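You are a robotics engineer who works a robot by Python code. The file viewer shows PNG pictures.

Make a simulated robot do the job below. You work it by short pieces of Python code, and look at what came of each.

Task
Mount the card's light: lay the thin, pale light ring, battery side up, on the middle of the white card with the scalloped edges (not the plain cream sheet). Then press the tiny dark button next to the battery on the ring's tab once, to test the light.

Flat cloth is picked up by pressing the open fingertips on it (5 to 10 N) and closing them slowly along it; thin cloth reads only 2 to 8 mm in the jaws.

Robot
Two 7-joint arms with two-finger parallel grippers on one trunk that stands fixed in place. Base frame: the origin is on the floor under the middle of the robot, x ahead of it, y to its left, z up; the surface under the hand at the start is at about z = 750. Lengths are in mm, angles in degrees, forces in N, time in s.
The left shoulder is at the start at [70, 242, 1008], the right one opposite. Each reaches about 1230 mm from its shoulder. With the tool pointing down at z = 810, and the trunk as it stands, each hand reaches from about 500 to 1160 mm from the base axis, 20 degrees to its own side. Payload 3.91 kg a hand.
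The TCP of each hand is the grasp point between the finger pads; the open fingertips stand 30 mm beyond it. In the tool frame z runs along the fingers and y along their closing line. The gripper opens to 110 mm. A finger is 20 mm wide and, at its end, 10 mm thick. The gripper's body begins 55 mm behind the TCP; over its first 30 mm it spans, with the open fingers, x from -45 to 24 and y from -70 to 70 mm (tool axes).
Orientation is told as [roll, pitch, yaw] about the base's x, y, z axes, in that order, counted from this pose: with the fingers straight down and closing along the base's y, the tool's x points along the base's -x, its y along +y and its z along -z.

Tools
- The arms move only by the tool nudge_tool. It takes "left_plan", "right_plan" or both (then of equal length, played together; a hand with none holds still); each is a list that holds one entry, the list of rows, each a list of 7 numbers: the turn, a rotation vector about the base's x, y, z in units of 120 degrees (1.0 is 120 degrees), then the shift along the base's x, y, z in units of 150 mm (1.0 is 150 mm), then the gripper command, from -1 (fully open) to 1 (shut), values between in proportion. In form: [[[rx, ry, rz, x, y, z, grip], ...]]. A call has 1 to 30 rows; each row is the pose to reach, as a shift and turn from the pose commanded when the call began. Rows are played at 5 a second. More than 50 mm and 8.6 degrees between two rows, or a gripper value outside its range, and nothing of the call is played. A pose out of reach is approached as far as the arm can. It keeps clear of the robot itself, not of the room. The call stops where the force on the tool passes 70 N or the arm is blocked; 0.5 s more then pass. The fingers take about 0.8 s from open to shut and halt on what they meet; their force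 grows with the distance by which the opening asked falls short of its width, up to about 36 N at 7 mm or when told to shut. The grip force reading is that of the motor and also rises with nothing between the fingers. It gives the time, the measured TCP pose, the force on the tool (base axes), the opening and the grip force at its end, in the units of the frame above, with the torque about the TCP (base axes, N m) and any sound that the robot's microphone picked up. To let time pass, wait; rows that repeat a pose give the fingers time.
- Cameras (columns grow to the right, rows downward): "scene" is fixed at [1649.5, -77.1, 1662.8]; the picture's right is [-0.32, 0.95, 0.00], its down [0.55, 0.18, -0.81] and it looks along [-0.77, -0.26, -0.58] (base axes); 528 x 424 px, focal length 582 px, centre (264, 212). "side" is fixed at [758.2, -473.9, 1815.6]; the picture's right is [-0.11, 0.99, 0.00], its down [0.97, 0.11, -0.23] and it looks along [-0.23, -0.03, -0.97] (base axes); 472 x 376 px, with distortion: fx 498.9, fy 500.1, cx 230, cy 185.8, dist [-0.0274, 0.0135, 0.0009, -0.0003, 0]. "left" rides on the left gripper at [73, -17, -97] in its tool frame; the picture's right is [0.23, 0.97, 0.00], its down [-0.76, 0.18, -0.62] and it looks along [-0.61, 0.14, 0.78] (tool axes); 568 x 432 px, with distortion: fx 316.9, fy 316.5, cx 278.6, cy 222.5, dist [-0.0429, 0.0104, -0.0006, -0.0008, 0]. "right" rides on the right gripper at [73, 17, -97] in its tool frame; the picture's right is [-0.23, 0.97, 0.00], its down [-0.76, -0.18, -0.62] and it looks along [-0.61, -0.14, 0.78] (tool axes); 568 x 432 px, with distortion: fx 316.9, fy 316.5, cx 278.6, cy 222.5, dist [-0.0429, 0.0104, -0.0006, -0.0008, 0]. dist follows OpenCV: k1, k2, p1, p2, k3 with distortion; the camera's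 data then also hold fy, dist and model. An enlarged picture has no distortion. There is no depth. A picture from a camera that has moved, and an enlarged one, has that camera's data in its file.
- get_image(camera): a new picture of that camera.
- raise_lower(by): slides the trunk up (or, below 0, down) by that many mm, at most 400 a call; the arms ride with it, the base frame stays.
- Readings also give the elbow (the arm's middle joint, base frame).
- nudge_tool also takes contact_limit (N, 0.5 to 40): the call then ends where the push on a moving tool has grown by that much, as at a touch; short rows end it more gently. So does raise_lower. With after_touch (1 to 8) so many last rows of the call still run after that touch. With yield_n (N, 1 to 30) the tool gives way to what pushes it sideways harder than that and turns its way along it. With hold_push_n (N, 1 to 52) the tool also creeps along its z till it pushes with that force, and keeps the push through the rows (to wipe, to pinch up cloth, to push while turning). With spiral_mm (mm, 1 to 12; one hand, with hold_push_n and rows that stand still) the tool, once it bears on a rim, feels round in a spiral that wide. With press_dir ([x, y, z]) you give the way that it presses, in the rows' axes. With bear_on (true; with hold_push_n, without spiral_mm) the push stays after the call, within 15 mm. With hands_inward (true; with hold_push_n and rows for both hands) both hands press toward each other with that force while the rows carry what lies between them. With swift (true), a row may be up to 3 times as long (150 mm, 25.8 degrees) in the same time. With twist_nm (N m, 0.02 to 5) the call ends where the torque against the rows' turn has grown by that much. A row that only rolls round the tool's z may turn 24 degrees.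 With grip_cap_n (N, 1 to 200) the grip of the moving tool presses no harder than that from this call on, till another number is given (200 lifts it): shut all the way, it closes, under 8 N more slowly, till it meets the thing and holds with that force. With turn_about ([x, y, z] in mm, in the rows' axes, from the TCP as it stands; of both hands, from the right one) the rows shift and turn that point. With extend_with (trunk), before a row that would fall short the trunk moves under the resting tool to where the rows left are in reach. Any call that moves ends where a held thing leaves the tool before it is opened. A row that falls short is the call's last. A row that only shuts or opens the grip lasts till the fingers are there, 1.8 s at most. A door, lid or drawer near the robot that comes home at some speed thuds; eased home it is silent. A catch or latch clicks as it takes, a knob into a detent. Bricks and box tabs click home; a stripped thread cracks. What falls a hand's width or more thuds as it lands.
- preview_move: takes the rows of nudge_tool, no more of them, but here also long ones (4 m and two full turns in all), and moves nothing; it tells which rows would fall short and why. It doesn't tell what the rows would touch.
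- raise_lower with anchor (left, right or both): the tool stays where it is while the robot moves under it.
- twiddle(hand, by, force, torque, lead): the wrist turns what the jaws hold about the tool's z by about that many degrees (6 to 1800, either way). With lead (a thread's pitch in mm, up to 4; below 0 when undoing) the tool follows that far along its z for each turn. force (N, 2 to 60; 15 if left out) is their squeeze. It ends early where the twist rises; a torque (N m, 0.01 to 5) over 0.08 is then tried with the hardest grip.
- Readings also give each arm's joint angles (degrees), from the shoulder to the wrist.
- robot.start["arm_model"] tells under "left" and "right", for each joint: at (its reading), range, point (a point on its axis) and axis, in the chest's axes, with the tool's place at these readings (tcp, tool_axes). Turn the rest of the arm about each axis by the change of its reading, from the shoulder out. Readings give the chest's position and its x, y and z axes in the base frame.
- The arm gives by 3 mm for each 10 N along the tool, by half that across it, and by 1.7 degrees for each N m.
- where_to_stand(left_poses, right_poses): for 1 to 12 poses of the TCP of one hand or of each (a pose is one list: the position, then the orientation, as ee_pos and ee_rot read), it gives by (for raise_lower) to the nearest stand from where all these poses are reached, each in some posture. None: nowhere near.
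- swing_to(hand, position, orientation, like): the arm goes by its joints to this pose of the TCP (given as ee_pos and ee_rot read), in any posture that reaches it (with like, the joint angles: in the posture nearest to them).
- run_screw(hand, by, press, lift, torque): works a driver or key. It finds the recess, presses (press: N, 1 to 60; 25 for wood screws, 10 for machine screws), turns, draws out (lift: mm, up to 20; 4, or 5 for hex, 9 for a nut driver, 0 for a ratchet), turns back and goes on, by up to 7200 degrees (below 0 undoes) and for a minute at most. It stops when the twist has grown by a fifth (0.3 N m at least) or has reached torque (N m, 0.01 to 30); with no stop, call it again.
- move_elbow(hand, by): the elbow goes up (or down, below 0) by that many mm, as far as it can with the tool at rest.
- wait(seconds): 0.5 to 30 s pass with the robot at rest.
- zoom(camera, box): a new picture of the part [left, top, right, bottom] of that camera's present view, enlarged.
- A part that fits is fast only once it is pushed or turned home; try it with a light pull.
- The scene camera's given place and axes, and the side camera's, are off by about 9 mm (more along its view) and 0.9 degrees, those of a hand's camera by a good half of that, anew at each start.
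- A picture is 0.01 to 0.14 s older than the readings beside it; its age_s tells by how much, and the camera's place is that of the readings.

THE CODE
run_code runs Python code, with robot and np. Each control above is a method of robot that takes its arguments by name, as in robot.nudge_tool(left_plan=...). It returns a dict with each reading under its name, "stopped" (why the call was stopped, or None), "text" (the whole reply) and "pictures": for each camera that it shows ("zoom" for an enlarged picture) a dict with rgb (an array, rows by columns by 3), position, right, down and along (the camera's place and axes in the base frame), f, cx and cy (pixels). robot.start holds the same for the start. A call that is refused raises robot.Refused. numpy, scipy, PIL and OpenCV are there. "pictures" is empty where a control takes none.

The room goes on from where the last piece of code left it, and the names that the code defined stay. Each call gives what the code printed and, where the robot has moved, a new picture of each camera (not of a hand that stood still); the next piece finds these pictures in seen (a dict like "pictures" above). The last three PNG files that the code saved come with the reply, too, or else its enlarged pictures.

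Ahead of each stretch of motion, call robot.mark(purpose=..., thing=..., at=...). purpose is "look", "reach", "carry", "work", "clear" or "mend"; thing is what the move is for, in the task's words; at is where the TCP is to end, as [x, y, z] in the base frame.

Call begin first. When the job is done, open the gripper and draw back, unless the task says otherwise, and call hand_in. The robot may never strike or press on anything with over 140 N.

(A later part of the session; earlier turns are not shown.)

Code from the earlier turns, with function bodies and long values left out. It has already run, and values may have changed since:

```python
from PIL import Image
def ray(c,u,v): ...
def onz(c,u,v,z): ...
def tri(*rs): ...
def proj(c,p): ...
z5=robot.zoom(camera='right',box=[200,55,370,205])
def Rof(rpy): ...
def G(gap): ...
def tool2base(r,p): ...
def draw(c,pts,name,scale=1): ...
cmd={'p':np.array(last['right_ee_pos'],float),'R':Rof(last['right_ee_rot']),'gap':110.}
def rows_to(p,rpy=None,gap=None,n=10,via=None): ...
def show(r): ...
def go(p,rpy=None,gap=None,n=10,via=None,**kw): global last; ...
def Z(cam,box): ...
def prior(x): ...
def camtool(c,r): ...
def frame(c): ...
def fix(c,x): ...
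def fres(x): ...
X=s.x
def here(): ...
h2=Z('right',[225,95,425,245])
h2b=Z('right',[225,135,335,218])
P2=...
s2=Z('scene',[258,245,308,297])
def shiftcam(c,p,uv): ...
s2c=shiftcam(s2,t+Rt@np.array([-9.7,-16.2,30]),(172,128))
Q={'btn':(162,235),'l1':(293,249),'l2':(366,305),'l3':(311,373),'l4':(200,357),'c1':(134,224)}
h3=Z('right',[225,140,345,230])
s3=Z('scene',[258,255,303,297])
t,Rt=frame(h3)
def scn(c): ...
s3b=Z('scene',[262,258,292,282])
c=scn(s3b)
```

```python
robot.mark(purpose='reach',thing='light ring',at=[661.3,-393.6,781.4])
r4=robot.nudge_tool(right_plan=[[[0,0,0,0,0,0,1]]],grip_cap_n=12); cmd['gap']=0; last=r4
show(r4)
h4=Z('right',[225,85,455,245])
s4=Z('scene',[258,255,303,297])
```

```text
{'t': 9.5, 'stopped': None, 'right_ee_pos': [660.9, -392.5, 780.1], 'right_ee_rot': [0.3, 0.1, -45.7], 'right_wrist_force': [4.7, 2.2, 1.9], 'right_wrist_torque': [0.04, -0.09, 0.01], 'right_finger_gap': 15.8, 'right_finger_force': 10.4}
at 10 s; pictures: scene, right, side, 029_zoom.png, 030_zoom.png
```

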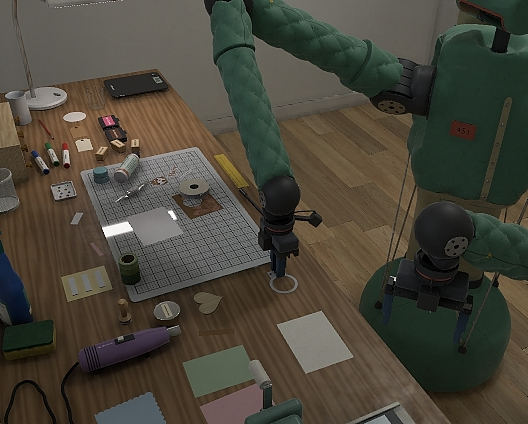

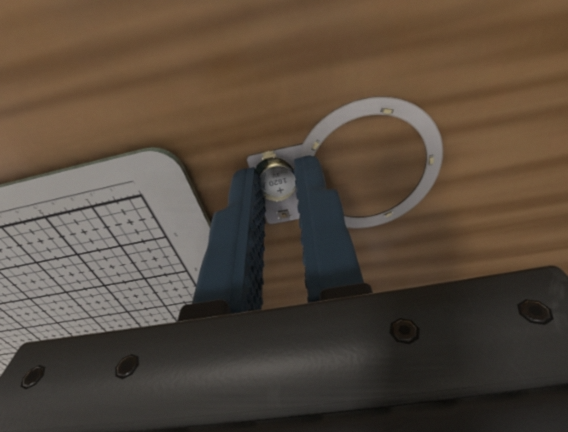

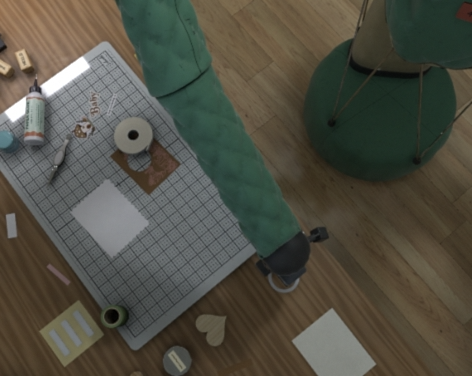

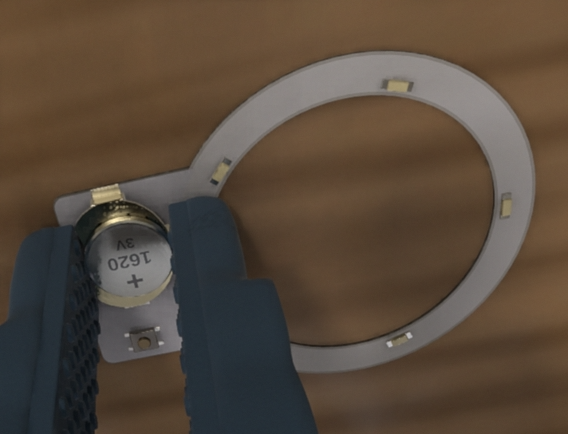

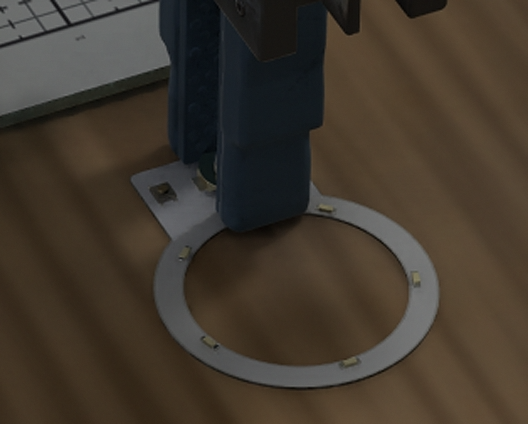

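```python
robot.mark(purpose='carry',thing='light ring',at=[661.3,-393.6,812])
r5=go([661.3,-393.6,812],n=6)
h5=Z('right',[225,85,455,245])
s5=Z('scene',[255,240,305,297])
```

```text
t: 11.0
left_ee_pos: [885.1, -56.0, 936.5]
left_ee_rot: [0.1, 0.0, 0.0]
left_wrist_force: [0.1, 0.5, 0.3]
left_wrist_torque: [0.02, -0.04, 0.0]
left_finger_gap: 109.9
left_finger_force: 0.1
left_joint angles: [79.3, 10.7, -57.4, 75.9, 70.1, -115.8, 57.4]
left_elbow: [603.5, 313.4, 929.5]
right_ee_pos: [660.9, -393.6, 811.3]
right_ee_rot: [0.1, 0.2, -45.8]
right_wrist_force: [0.2, -1.3, 1.0]
right_wrist_torque: [0.01, -0.02, 0.01]
right_finger_gap: 15.7
right_finger_force: 10.3
right_joint angles: [-35.6, 132.1, 18.0, 118.1, 111.8, -54.0, 86.8]
right_elbow: [312.8, -635.2, 1290.3]
right joints allow a turn about the tool's z of: [90.0, -260.0]
trunk travel left (down, up): [-453.0, 487.0]
chest position: [10.1, -4.1, 1007.3]
chest axes: [[0.9999, 0.0001, -0.01], [-0.0001, 1.0, 0.0031], [0.01, -0.0031, 0.9999]]
at 11 s; pictures: scene, right, side, 033_zoom.png, 034_zoom.png
```

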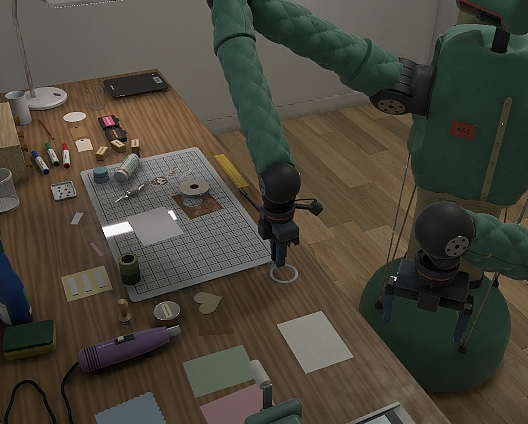

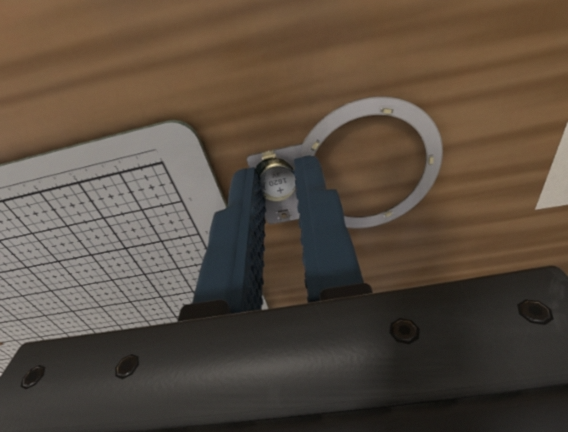

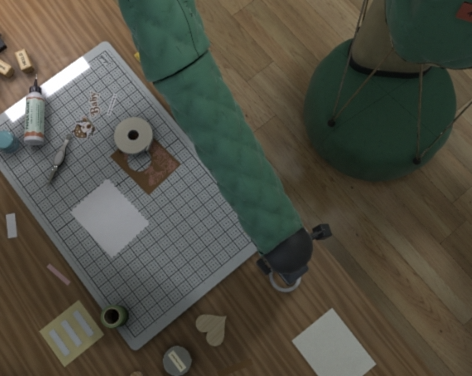

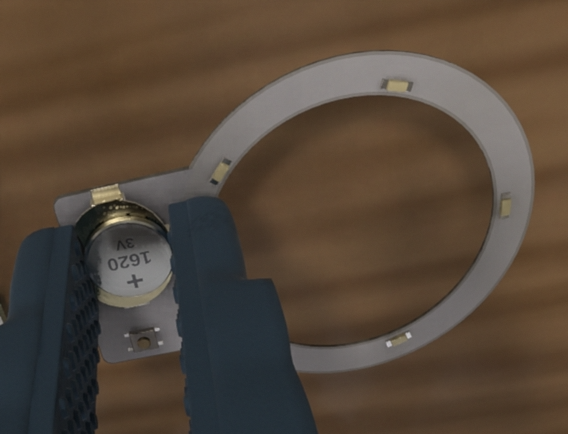

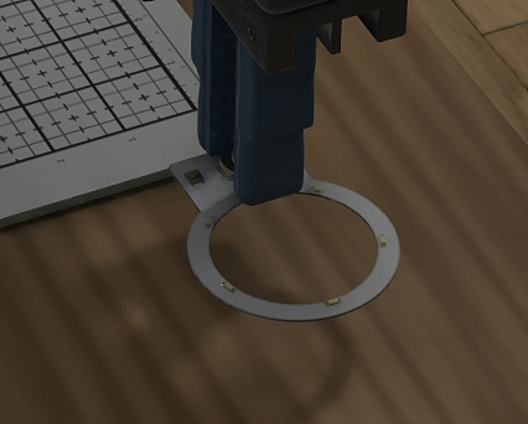

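```python
def intool(c,u,v,zt):
    t,Rt=frame(c); o,d=ray(fix(c,X),u,v); o=Rt.T@(o-t); d=Rt.T@d
    return o+d*(zt-o[2])/d[2]
def circ(P):
    P=np.array(P)[:,:2]; s=np.linalg.lstsq(np.c_[2*P,np.ones(len(P))],(P**2).sum(1),rcond=None)[0]
    return s[:2],np.sqrt(s[2]+s[:2]@s[:2])
rc,rr=circ([intool(h5,*u,30.3) for u in [(221,172),(398,86),(505,205),(399,340)]]); print(rc,rr)
btn_t=intool(h5,144,342,29);print('btn',btn_t)
c5=fix(z5['pictures']['zoom'],X)
cs=np.array([onz(c5,*u,753) for u in [(84,269),(183,33),(488,194),(357,391)]]); print(cs,cs.mean(0))
d=(cs[3]-cs[0])+(cs[2]-cs[1]); ang=np.degrees(np.arctan2(d[1],d[0])); print(ang)
yaw=ang-90
tgt=cs.mean(0)-Rof([0,0,yaw])@np.array([rc[0],rc[1]-2,0]); tgt[2]=815; print(tgt,yaw)
assert abs(yaw+40)<6 and np.linalg.norm(tgt[:2]-[577,-781])<15
robot.mark(purpose='carry',thing='light ring',at=[float(v) for v in tgt])
r6=go(tgt,[0,0,yaw],n=18,via=[[650,-450,860],[tgt[0]+5,tgt[1]+25,860]])
h6=Z('right',[160,0,540,290])
```

```text
[-4.31 39.81] 27.502630975690806
btn [-18.44  -1.59  29.  ]
[[ 599.83 -842.04  753.  ]
 [ 516.5  -771.6   753.  ]
 [ 606.41 -662.07  753.  ]
 [ 691.92 -732.79  753.  ]] [ 603.66 -752.12  753.  ]
50.24389461340783
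[ 576.17 -778.43  815.  ] -39.75610538659217
t: 15.0
left_ee_pos: [885.0, -55.9, 936.6]
left_ee_rot: [0.1, 0.0, 0.0]
left_wrist_force: [-1.0, 0.4, -0.6]
left_wrist_torque: [-0.01, -0.01, -0.02]
left_finger_gap: 109.9
left_finger_force: 0.0
left_joint angles: [79.2, 10.8, -57.4, 75.7, 70.1, -115.7, 57.2]
left_elbow: [599.8, 313.0, 928.9]
right_ee_pos: [575.6, -779.8, 813.5]
right_ee_rot: [0.1, 0.0, -40.0]
right_wrist_force: [-0.7, -0.1, -0.9]
right_wrist_torque: [-0.01, -0.01, -0.01]
right_finger_gap: 15.7
right_finger_force: 9.8
right_joint angles: [2.9, 109.8, -21.7, 99.6, 107.4, -68.9, 42.0]
right_elbow: [94.3, -755.7, 1179.9]
right joints allow a turn about the tool's z of: [160.0, -210.0]
trunk travel left (down, up): [-453.0, 487.0]
chest position: [8.4, -4.6, 1005.6]
chest axes: [[1.0, 0.0, -0.0086], [0.0, 1.0, 0.0049], [0.0086, -0.0049, 1.0]]
at 15 s; pictures: scene, right, side, 037_zoom.png
```

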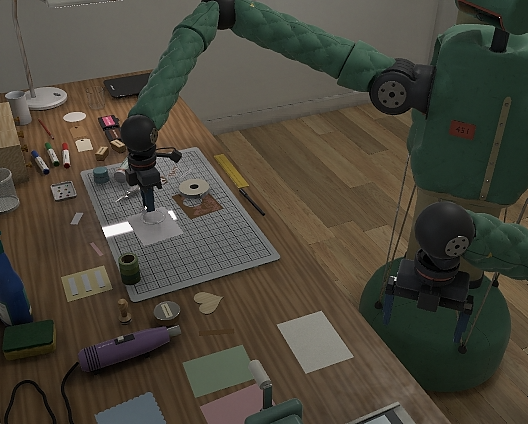

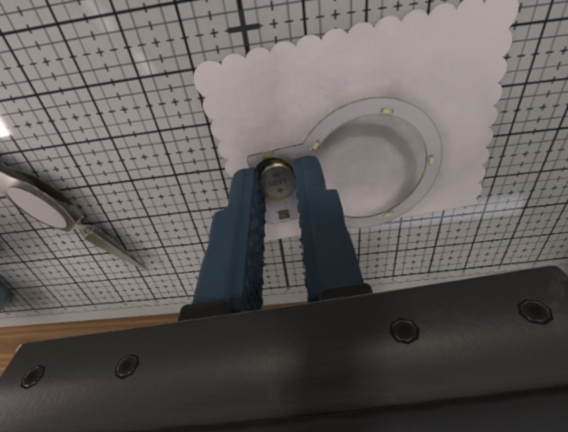

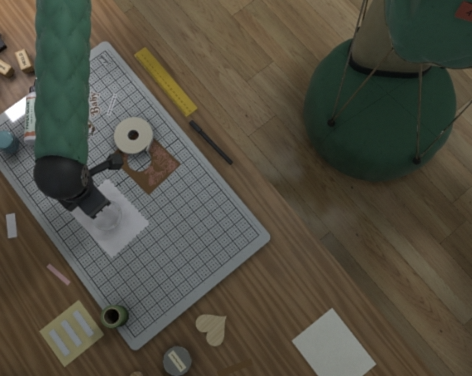

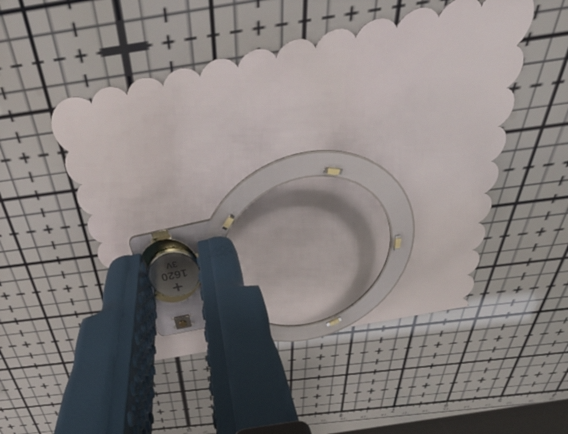

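```python
c=fix(h6,X); t,Rt=frame(h6); print(t)
ex=np.array([np.cos(np.radians(ang)),np.sin(np.radians(ang)),0]); ey=np.array([-ex[1],ex[0],0]); cc=cs.mean(0)
for u in [(52,120),(66,162),(77,197),(88,227),(72,97),(183,69),(299,39),(421,8),(523,62),(506,142),(486,234),(474,290),(471,305),(400,317),(180,356)]:
    p=onz(c,*u,753)-cc; print(u,round(p@ex,1),round(p@ey,1))
p=t+Rt@np.array([*rc,30.3])-cc; print('ring',p@ex,p@ey)
draw(c,list(cs)+[cc],'a.png')
```

```text
[ 575.64 -778.7   814.88]
(52, 120) -67.8 49.9
(66, 162) -68.4 36.6
(77, 197) -69.1 24.4
(88, 227) -69.1 12.7
(72, 97) -59.3 54.7
(183, 69) -24.4 54.4
(299, 39) 9.8 54.2
(421, 8) 43.3 53.9
(523, 62) 74.2 33.4
(506, 142) 74.1 10.1
(486, 234) 73.9 -23.4
(474, 290) 73.8 -48.8
(471, 305) 73.9 -56.4
(400, 317) 45.5 -56.1
(180, 356) -50.0 -56.1
ring 1.4649086084791132 0.13175248171803802
at 15 s; pictures: a.png
```

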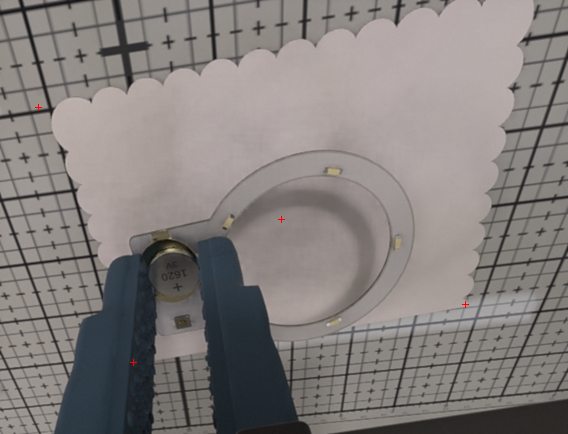

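```python
p=cmd['p']+2.0*ex; p[2]=791
robot.mark(purpose='carry',thing='light ring',at=[float(p[0]),float(p[1]),784])
d=p-cmd['p']
steps=[d*s for s in (.1,.3,.55,.8,.93,1)]+[d+np.array([0,0,-1.0*i]) for i in range(1,11)]
r7=robot.nudge_tool(right_plan=[[[0,0,0,*[float(v) for v in s/150],1] for s in steps]],contact_limit=2.5); last=r7
print(r7['text'])
h7=Z('right',[225,85,455,245]); print(frame(h7)[0])
s7=Z('scene',[125,200,185,250])
```

```text
t: 17.9
left_ee_pos: [885.1, -56.2, 936.5]
left_ee_rot: [0.1, 0.0, 0.0]
left_wrist_force: [-0.1, -0.2, -0.6]
left_wrist_torque: [0.05, 0.01, 0.01]
left_finger_gap: 109.9
left_finger_force: 0.1
left_joint angles: [79.2, 10.7, -57.4, 75.7, 70.1, -115.7, 57.2]
left_elbow: [600.4, 312.6, 925.9]
right_ee_pos: [576.8, -777.2, 786.8]
right_ee_rot: [0.1, 0.0, -40.0]
right_wrist_force: [0.0, -0.5, 2.0]
right_wrist_torque: [0.04, -0.02, 0.01]
right_finger_gap: 15.7
right_finger_force: 9.6
right_joint angles: [1.4, 108.1, -21.5, 99.6, 105.6, -67.6, 42.8]
right_elbow: [103.1, -759.7, 1162.4]
right joints allow a turn about the tool's z of: [160.0, -210.0]
trunk travel left (down, up): [-453.0, 487.0]
chest position: [8.5, -4.6, 1005.5]
chest axes: [[1.0, 0.0, -0.0086], [0.0, 1.0, 0.0049], [0.0086, -0.0049, 1.0]]
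stopped in row 11 (right hand): the force on the tool changed by as much as was asked; the commanded pose now lies on the row's line, as far along as the tool got
[ 576.46 -777.85  786.82]
at 18 s; pictures: scene, right, side, 040_zoom.png, 041_zoom.png
```

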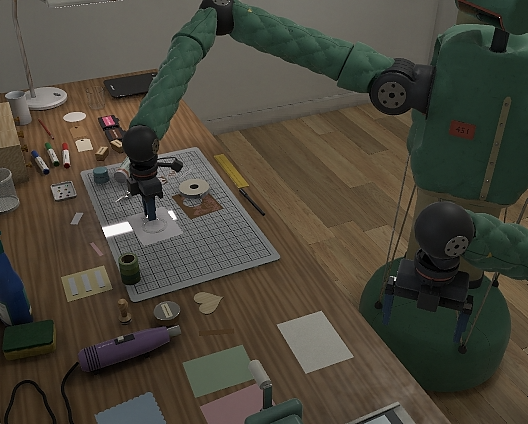

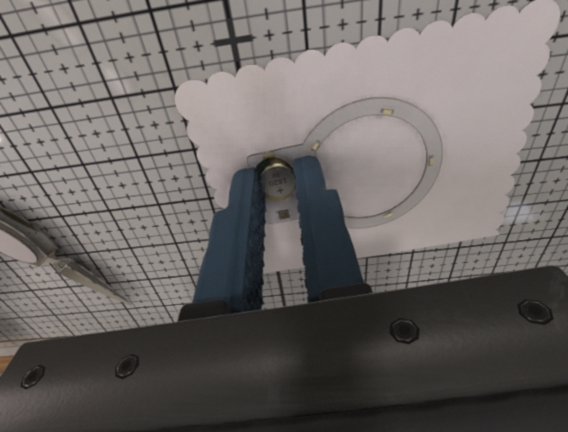

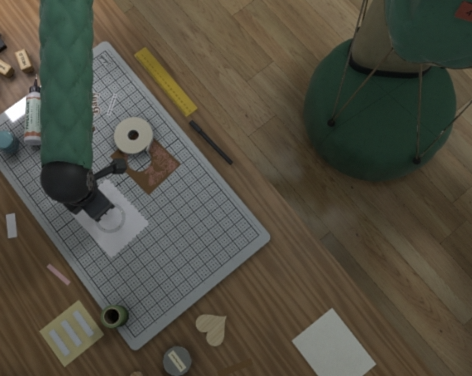

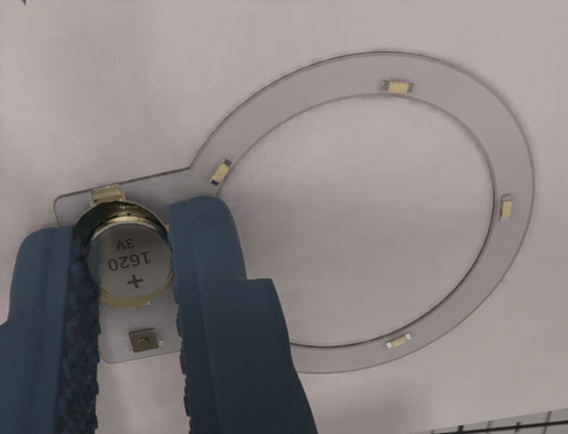

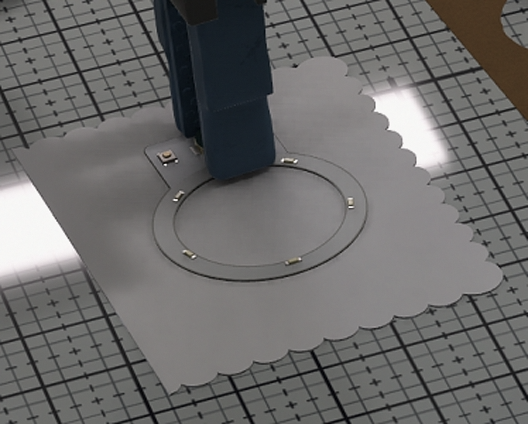

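```python
t7,R7=frame(h7); t7=(t7+np.array(r7['right_ee_pos']))/2
cmd['p']=t7.copy()
btn=t7+cmd['R']@btn_t; print(btn)
robot.mark(purpose='clear',thing='light ring',at=[float(t7[0]),float(t7[1]),float(t7[2]+16)])
g=G(27)
rows=[[0,0,0,0,0,z/150,g] for z in (0,0,2,7,13,16)]
r8=robot.nudge_tool(right_plan=[rows]); show(r8)
cmd['p']=t7+[0,0,16]; cmd['gap']=27
h8=Z('right',[225,70,455,245]); print(frame(h8)[0])
assert r8['stopped'] is None and r8['right_finger_gap']>22
pp=btn-cmd['R']@np.array([6,4,0]); pp[2]=t7[2]+13
robot.mark(purpose='reach',thing='button on the ring\'s tab',at=[float(v) for v in pp])
r9=go(pp,gap=0,n=6)
h9=Z('right',[215,100,355,206]); print(frame(h9)[0])
s9=Z('scene',[125,200,185,250])
```

```text
[ 589.79 -790.54  757.81]
{'t': 19.6, 'stopped': None, 'right_ee_pos': [576.2, -777.5, 801.7], 'right_ee_rot': [0.0, 0.1, -40.1], 'right_wrist_force': [0.3, 0.1, -1.3], 'right_wrist_torque': [-0.01, 0.01, 0.01], 'right_finger_gap': 26.7, 'right_finger_force': 0.0}
[ 577.28 -778.15  802.32]
t: 21.3
left_ee_pos: [885.0, -56.0, 936.5]
left_ee_rot: [0.1, 0.0, 0.0]
left_wrist_force: [-0.7, -0.8, 0.6]
left_wrist_torque: [0.02, -0.01, -0.01]
left_finger_gap: 109.9
left_finger_force: 0.0
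left_joint angles: [79.2, 10.8, -57.3, 75.8, 70.1, -115.8, 57.2]
left_elbow: [600.0, 313.2, 928.1]
right_ee_pos: [594.0, -797.9, 798.6]
right_ee_rot: [-0.2, 0.3, -39.6]
right_wrist_force: [0.1, 0.3, 0.0]
right_wrist_torque: [0.02, 0.01, -0.04]
right_finger_gap: 0.0
right_finger_force: 0.1
right_joint angles: [-1.3, 106.4, -16.4, 95.7, 105.1, -71.1, 40.8]
right_elbow: [108.5, -765.3, 1146.3]
right joints allow a turn about the tool's z of: [160.0, -210.0]
trunk travel left (down, up): [-453.0, 487.0]
chest position: [8.6, -4.7, 1005.5]
chest axes: [[1.0, 0.0, -0.0088], [0.0, 1.0, 0.0051], [0.0088, -0.0051, 0.9999]]
[ 592.76 -796.88  799.9 ]
at 21 s; pictures: scene, right, side, 044_zoom.png, 046_zoom.png, 047_zoom.png
```

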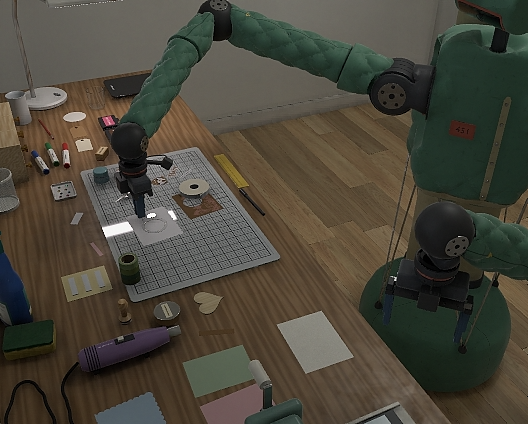

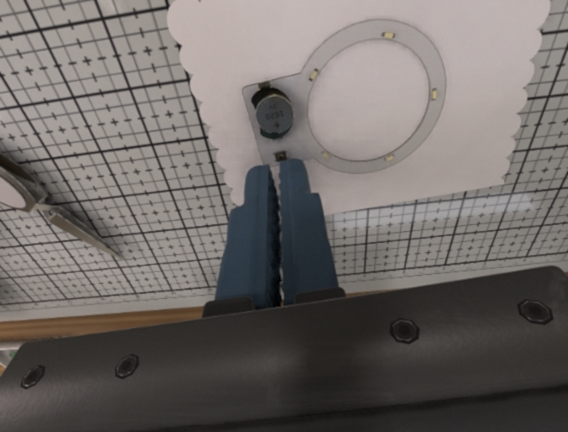

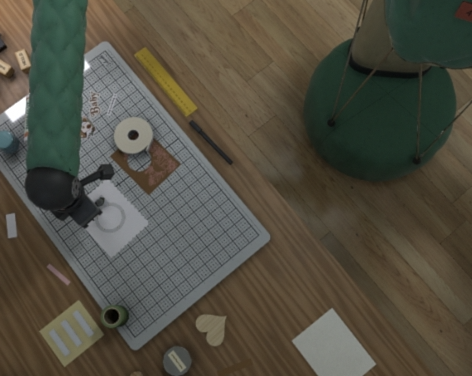

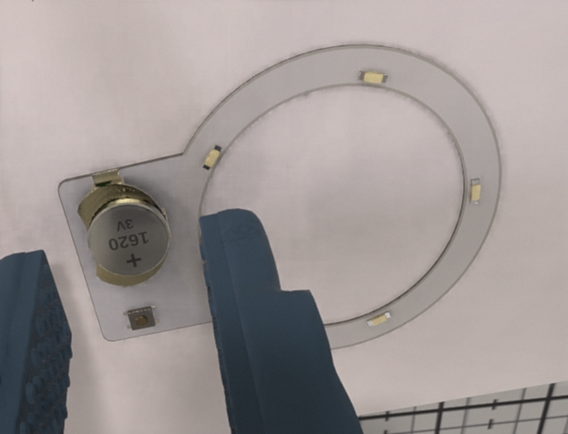

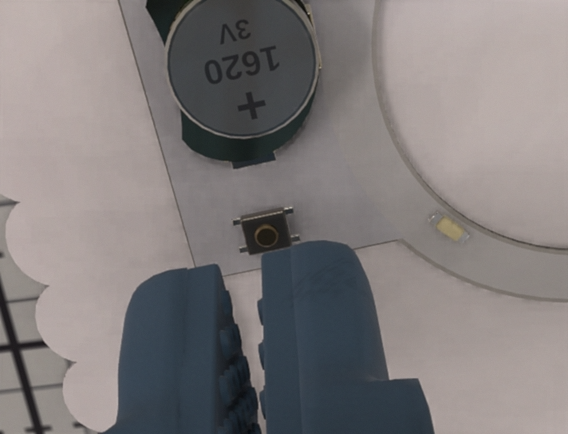

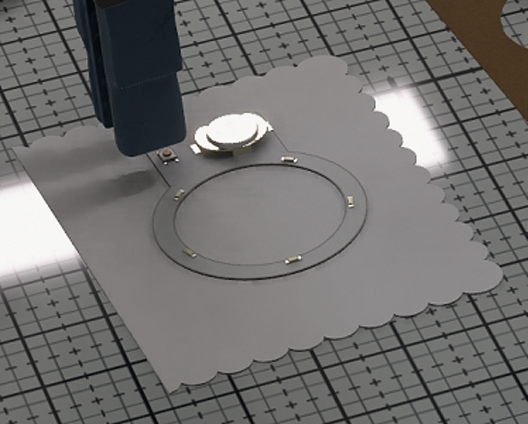

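```python
for zt in (40,41.5,43): print(zt,'btn',intool(h9,266,236,zt),'clip',intool(h9,254,165,zt),'plus',intool(h9,252,105,zt-3.2))
print(intool(h9,262,253,30),intool(h9,218,265,30),intool(h9,350,245,30))
t,Rt=frame(h9)
s9b=Z('scene',[130,204,160,228]); s9b['rgb']=np.clip(s9b['rgb']*1.6,0,255).astype(np.uint8)
Image.fromarray(s9b['rgb']).save('a.png')
```

```text
40 btn [ 6.69  2.49 40.  ] clip [15.39  3.07 40.  ] plus [23.27  4.66 36.8 ]
41.5 btn [ 5.95  2.34 41.5 ] clip [14.75  2.92 41.5 ] plus [22.71  4.53 38.3 ]
43 btn [ 5.21  2.19 43.  ] clip [14.11  2.78 43.  ] plus [22.14  4.4  39.8 ]
[ 9.76  2.64 30.  ] [ 9.42 -2.31 30.  ] [ 8.58 12.01 30.  ]
at 21 s; pictures: a.png
```

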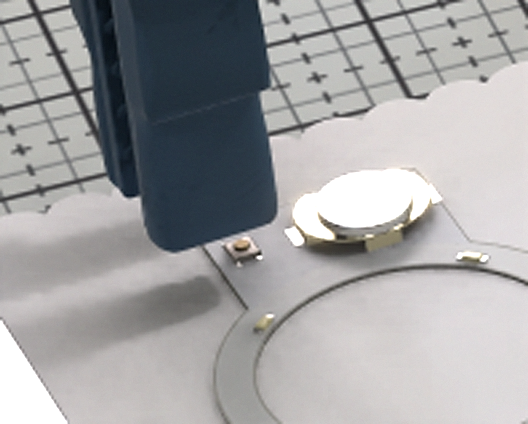

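```python
dxy=cmd['R']@np.array([0.4,-4.0,0]); dxy[2]=0
steps=[dxy*s+[0,0,-z] for s,z in ((.3,1.5),(.7,4),(1,6.5),(1,8.2))]+[dxy+[0,0,-8.2-0.8*i] for i in range(1,11)]
robot.mark(purpose='work',thing='button on the ring\'s tab',at=[float(v) for v in cmd['p']+dxy+[0,0,-12]])
r10=robot.nudge_tool(right_plan=[[[0,0,0,*[float(v) for v in s/150],1] for s in steps]],contact_limit=6); last=r10
print(r10['text'])
h10=Z('right',[225,10,485,205]); print(frame(h10)[0])
s10=Z('scene',[125,200,185,250])
s10b=Z('scene',[130,204,160,228])
```

```text
t: 24.4
left_ee_pos: [885.1, -56.3, 936.5]
left_ee_rot: [0.2, 0.0, 0.0]
left_wrist_force: [-0.6, 0.7, 0.2]
left_wrist_torque: [-0.02, 0.01, -0.01]
left_finger_gap: 109.9
left_finger_force: 0.0
left_joint angles: [79.2, 10.7, -57.4, 75.7, 70.1, -115.8, 57.2]
left_elbow: [602.1, 311.5, 928.5]
right_ee_pos: [590.6, -800.3, 787.3]
right_ee_rot: [-0.1, 0.4, -39.7]
right_wrist_force: [0.5, -0.8, 1.6]
right_wrist_torque: [-0.01, 0.01, -0.02]
right_finger_gap: 0.0
right_finger_force: 0.1
right_joint angles: [-1.1, 105.9, -17.4, 95.6, 104.7, -70.4, 40.6]
right_elbow: [110.1, -769.1, 1144.2]
right joints allow a turn about the tool's z of: [160.0, -210.0]
trunk travel left (down, up): [-453.0, 487.0]
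chest position: [8.5, -4.5, 1005.4]
chest axes: [[1.0, 0.0001, -0.0086], [0.0, 1.0, 0.0049], [0.0086, -0.0049, 1.0]]
heard: click
stopped in row 13 (right hand): the force on the tool changed by as much as was asked; the commanded pose now lies on the row's line, as far along as the tool got
[ 589.72 -799.77  788.2 ]
at 24 s; pictures: scene, right, side, 051_zoom.png, 052_zoom.png, 053_zoom.png
```

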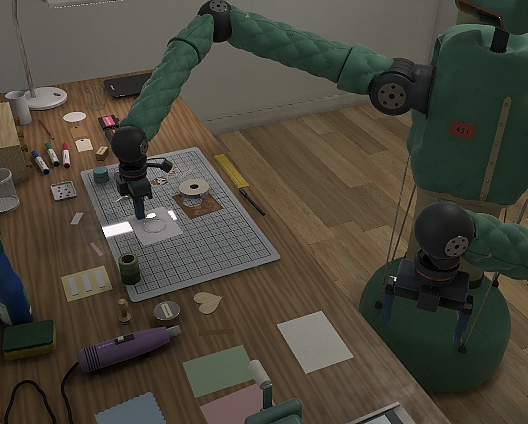

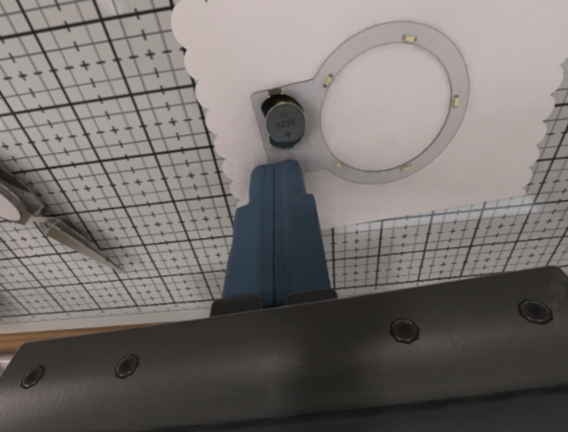

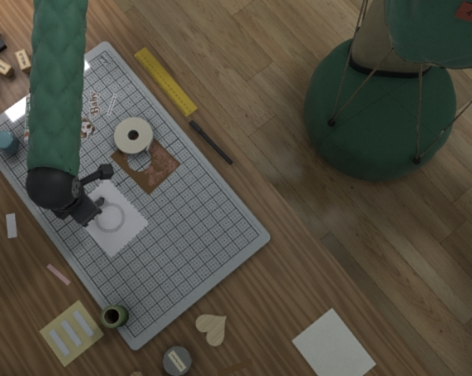

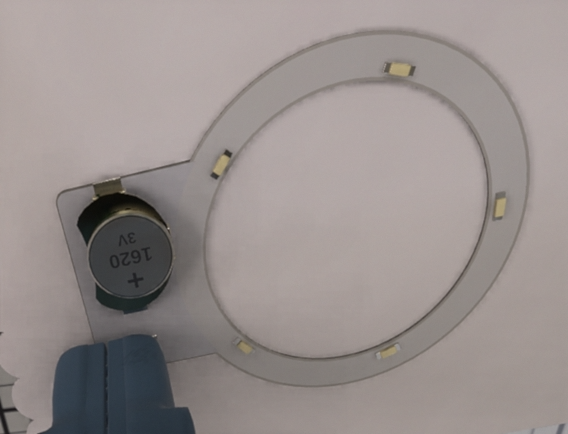

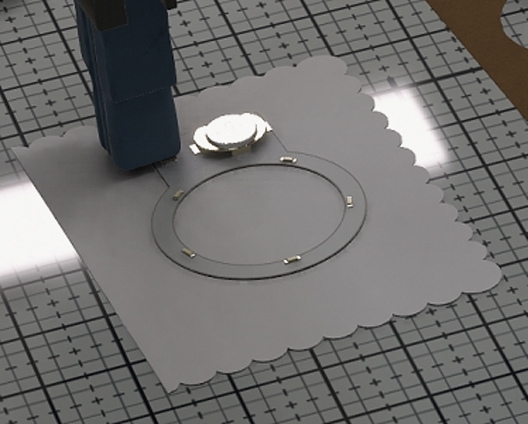

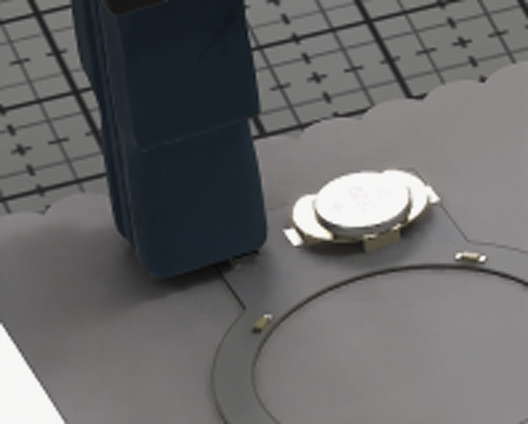

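```python
p0=np.array(r10['right_ee_pos'])
robot.mark(purpose='clear',thing='button on the ring\'s tab',at=[float(v) for v in p0+[-40,-20,150]])
path=[((0,0,4),0),((0,0,14),0),((-2,-1,32),10),((-8,-4,58),35),((-17,-8,88),60),((-27,-13,116),85),((-35,-17,137),105),((-39,-19,147),110),((-40,-20,150),110)]
r11=robot.nudge_tool(right_plan=[[[0,0,0,*[v/150 for v in s],G(g)] for s,g in path]]); print(r11['text'])
f1=Z('side',[55,165,165,270]); f2=Z('scene',[125,200,190,252]); f3=Z('right',[220,0,480,200])
```

```text
t: 26.6
left_ee_pos: [885.1, -56.1, 936.4]
left_ee_rot: [0.1, 0.0, 0.0]
left_wrist_force: [0.2, -0.4, 0.7]
left_wrist_torque: [-0.01, -0.01, -0.01]
left_finger_gap: 109.9
left_finger_force: 0.1
left_joint angles: [79.3, 10.7, -57.3, 75.6, 70.1, -115.8, 57.1]
left_elbow: [602.7, 313.0, 925.8]
right_ee_pos: [548.9, -819.7, 936.2]
right_ee_rot: [-0.1, 0.0, -39.9]
right_wrist_force: [-0.7, 0.2, 0.8]
right_wrist_torque: [0.03, -0.02, 0.0]
right_finger_gap: 110.0
right_finger_force: 0.1
right_joint angles: [13.1, 115.3, -25.0, 96.1, 113.6, -77.5, 35.0]
right_elbow: [52.0, -738.1, 1225.7]
right joints allow a turn about the tool's z of: [170.0, -210.0]
trunk travel left (down, up): [-453.0, 487.0]
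chest position: [8.0, -5.9, 1005.8]
chest axes: [[1.0, 0.0, -0.0083], [0.0001, 1.0, 0.005], [0.0083, -0.005, 1.0]]
at 27 s; pictures: scene, right, side, 056_zoom.png, 057_zoom.png, 058_zoom.png
```

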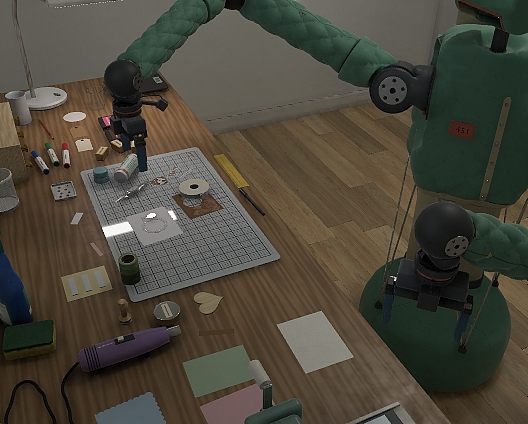

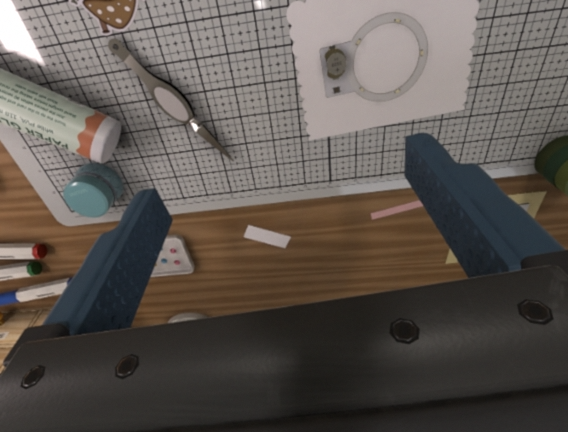

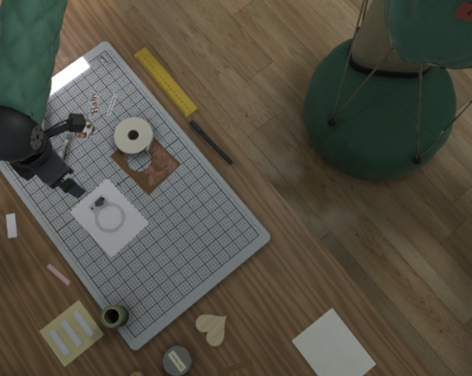

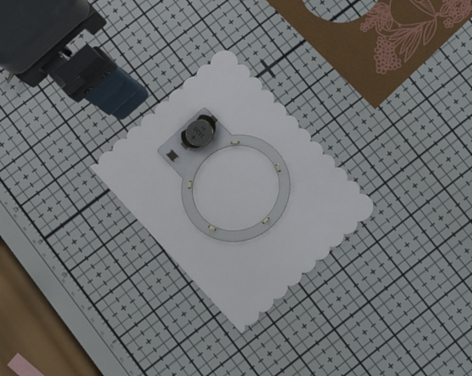

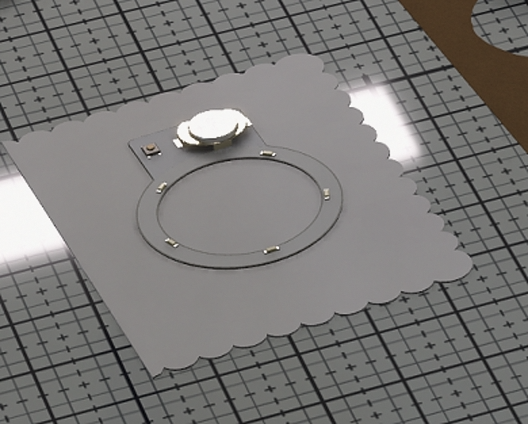

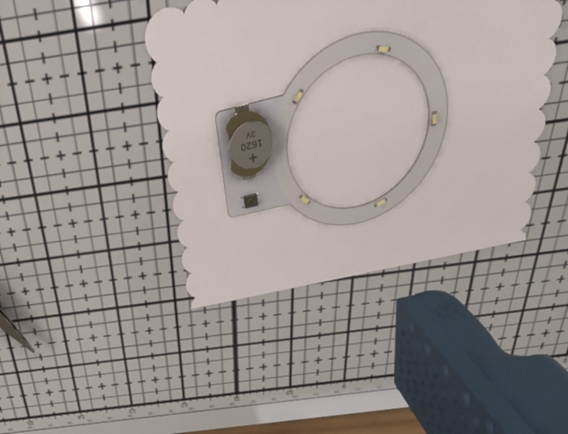

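Request:
hand_in()

```text
Handed in.
```

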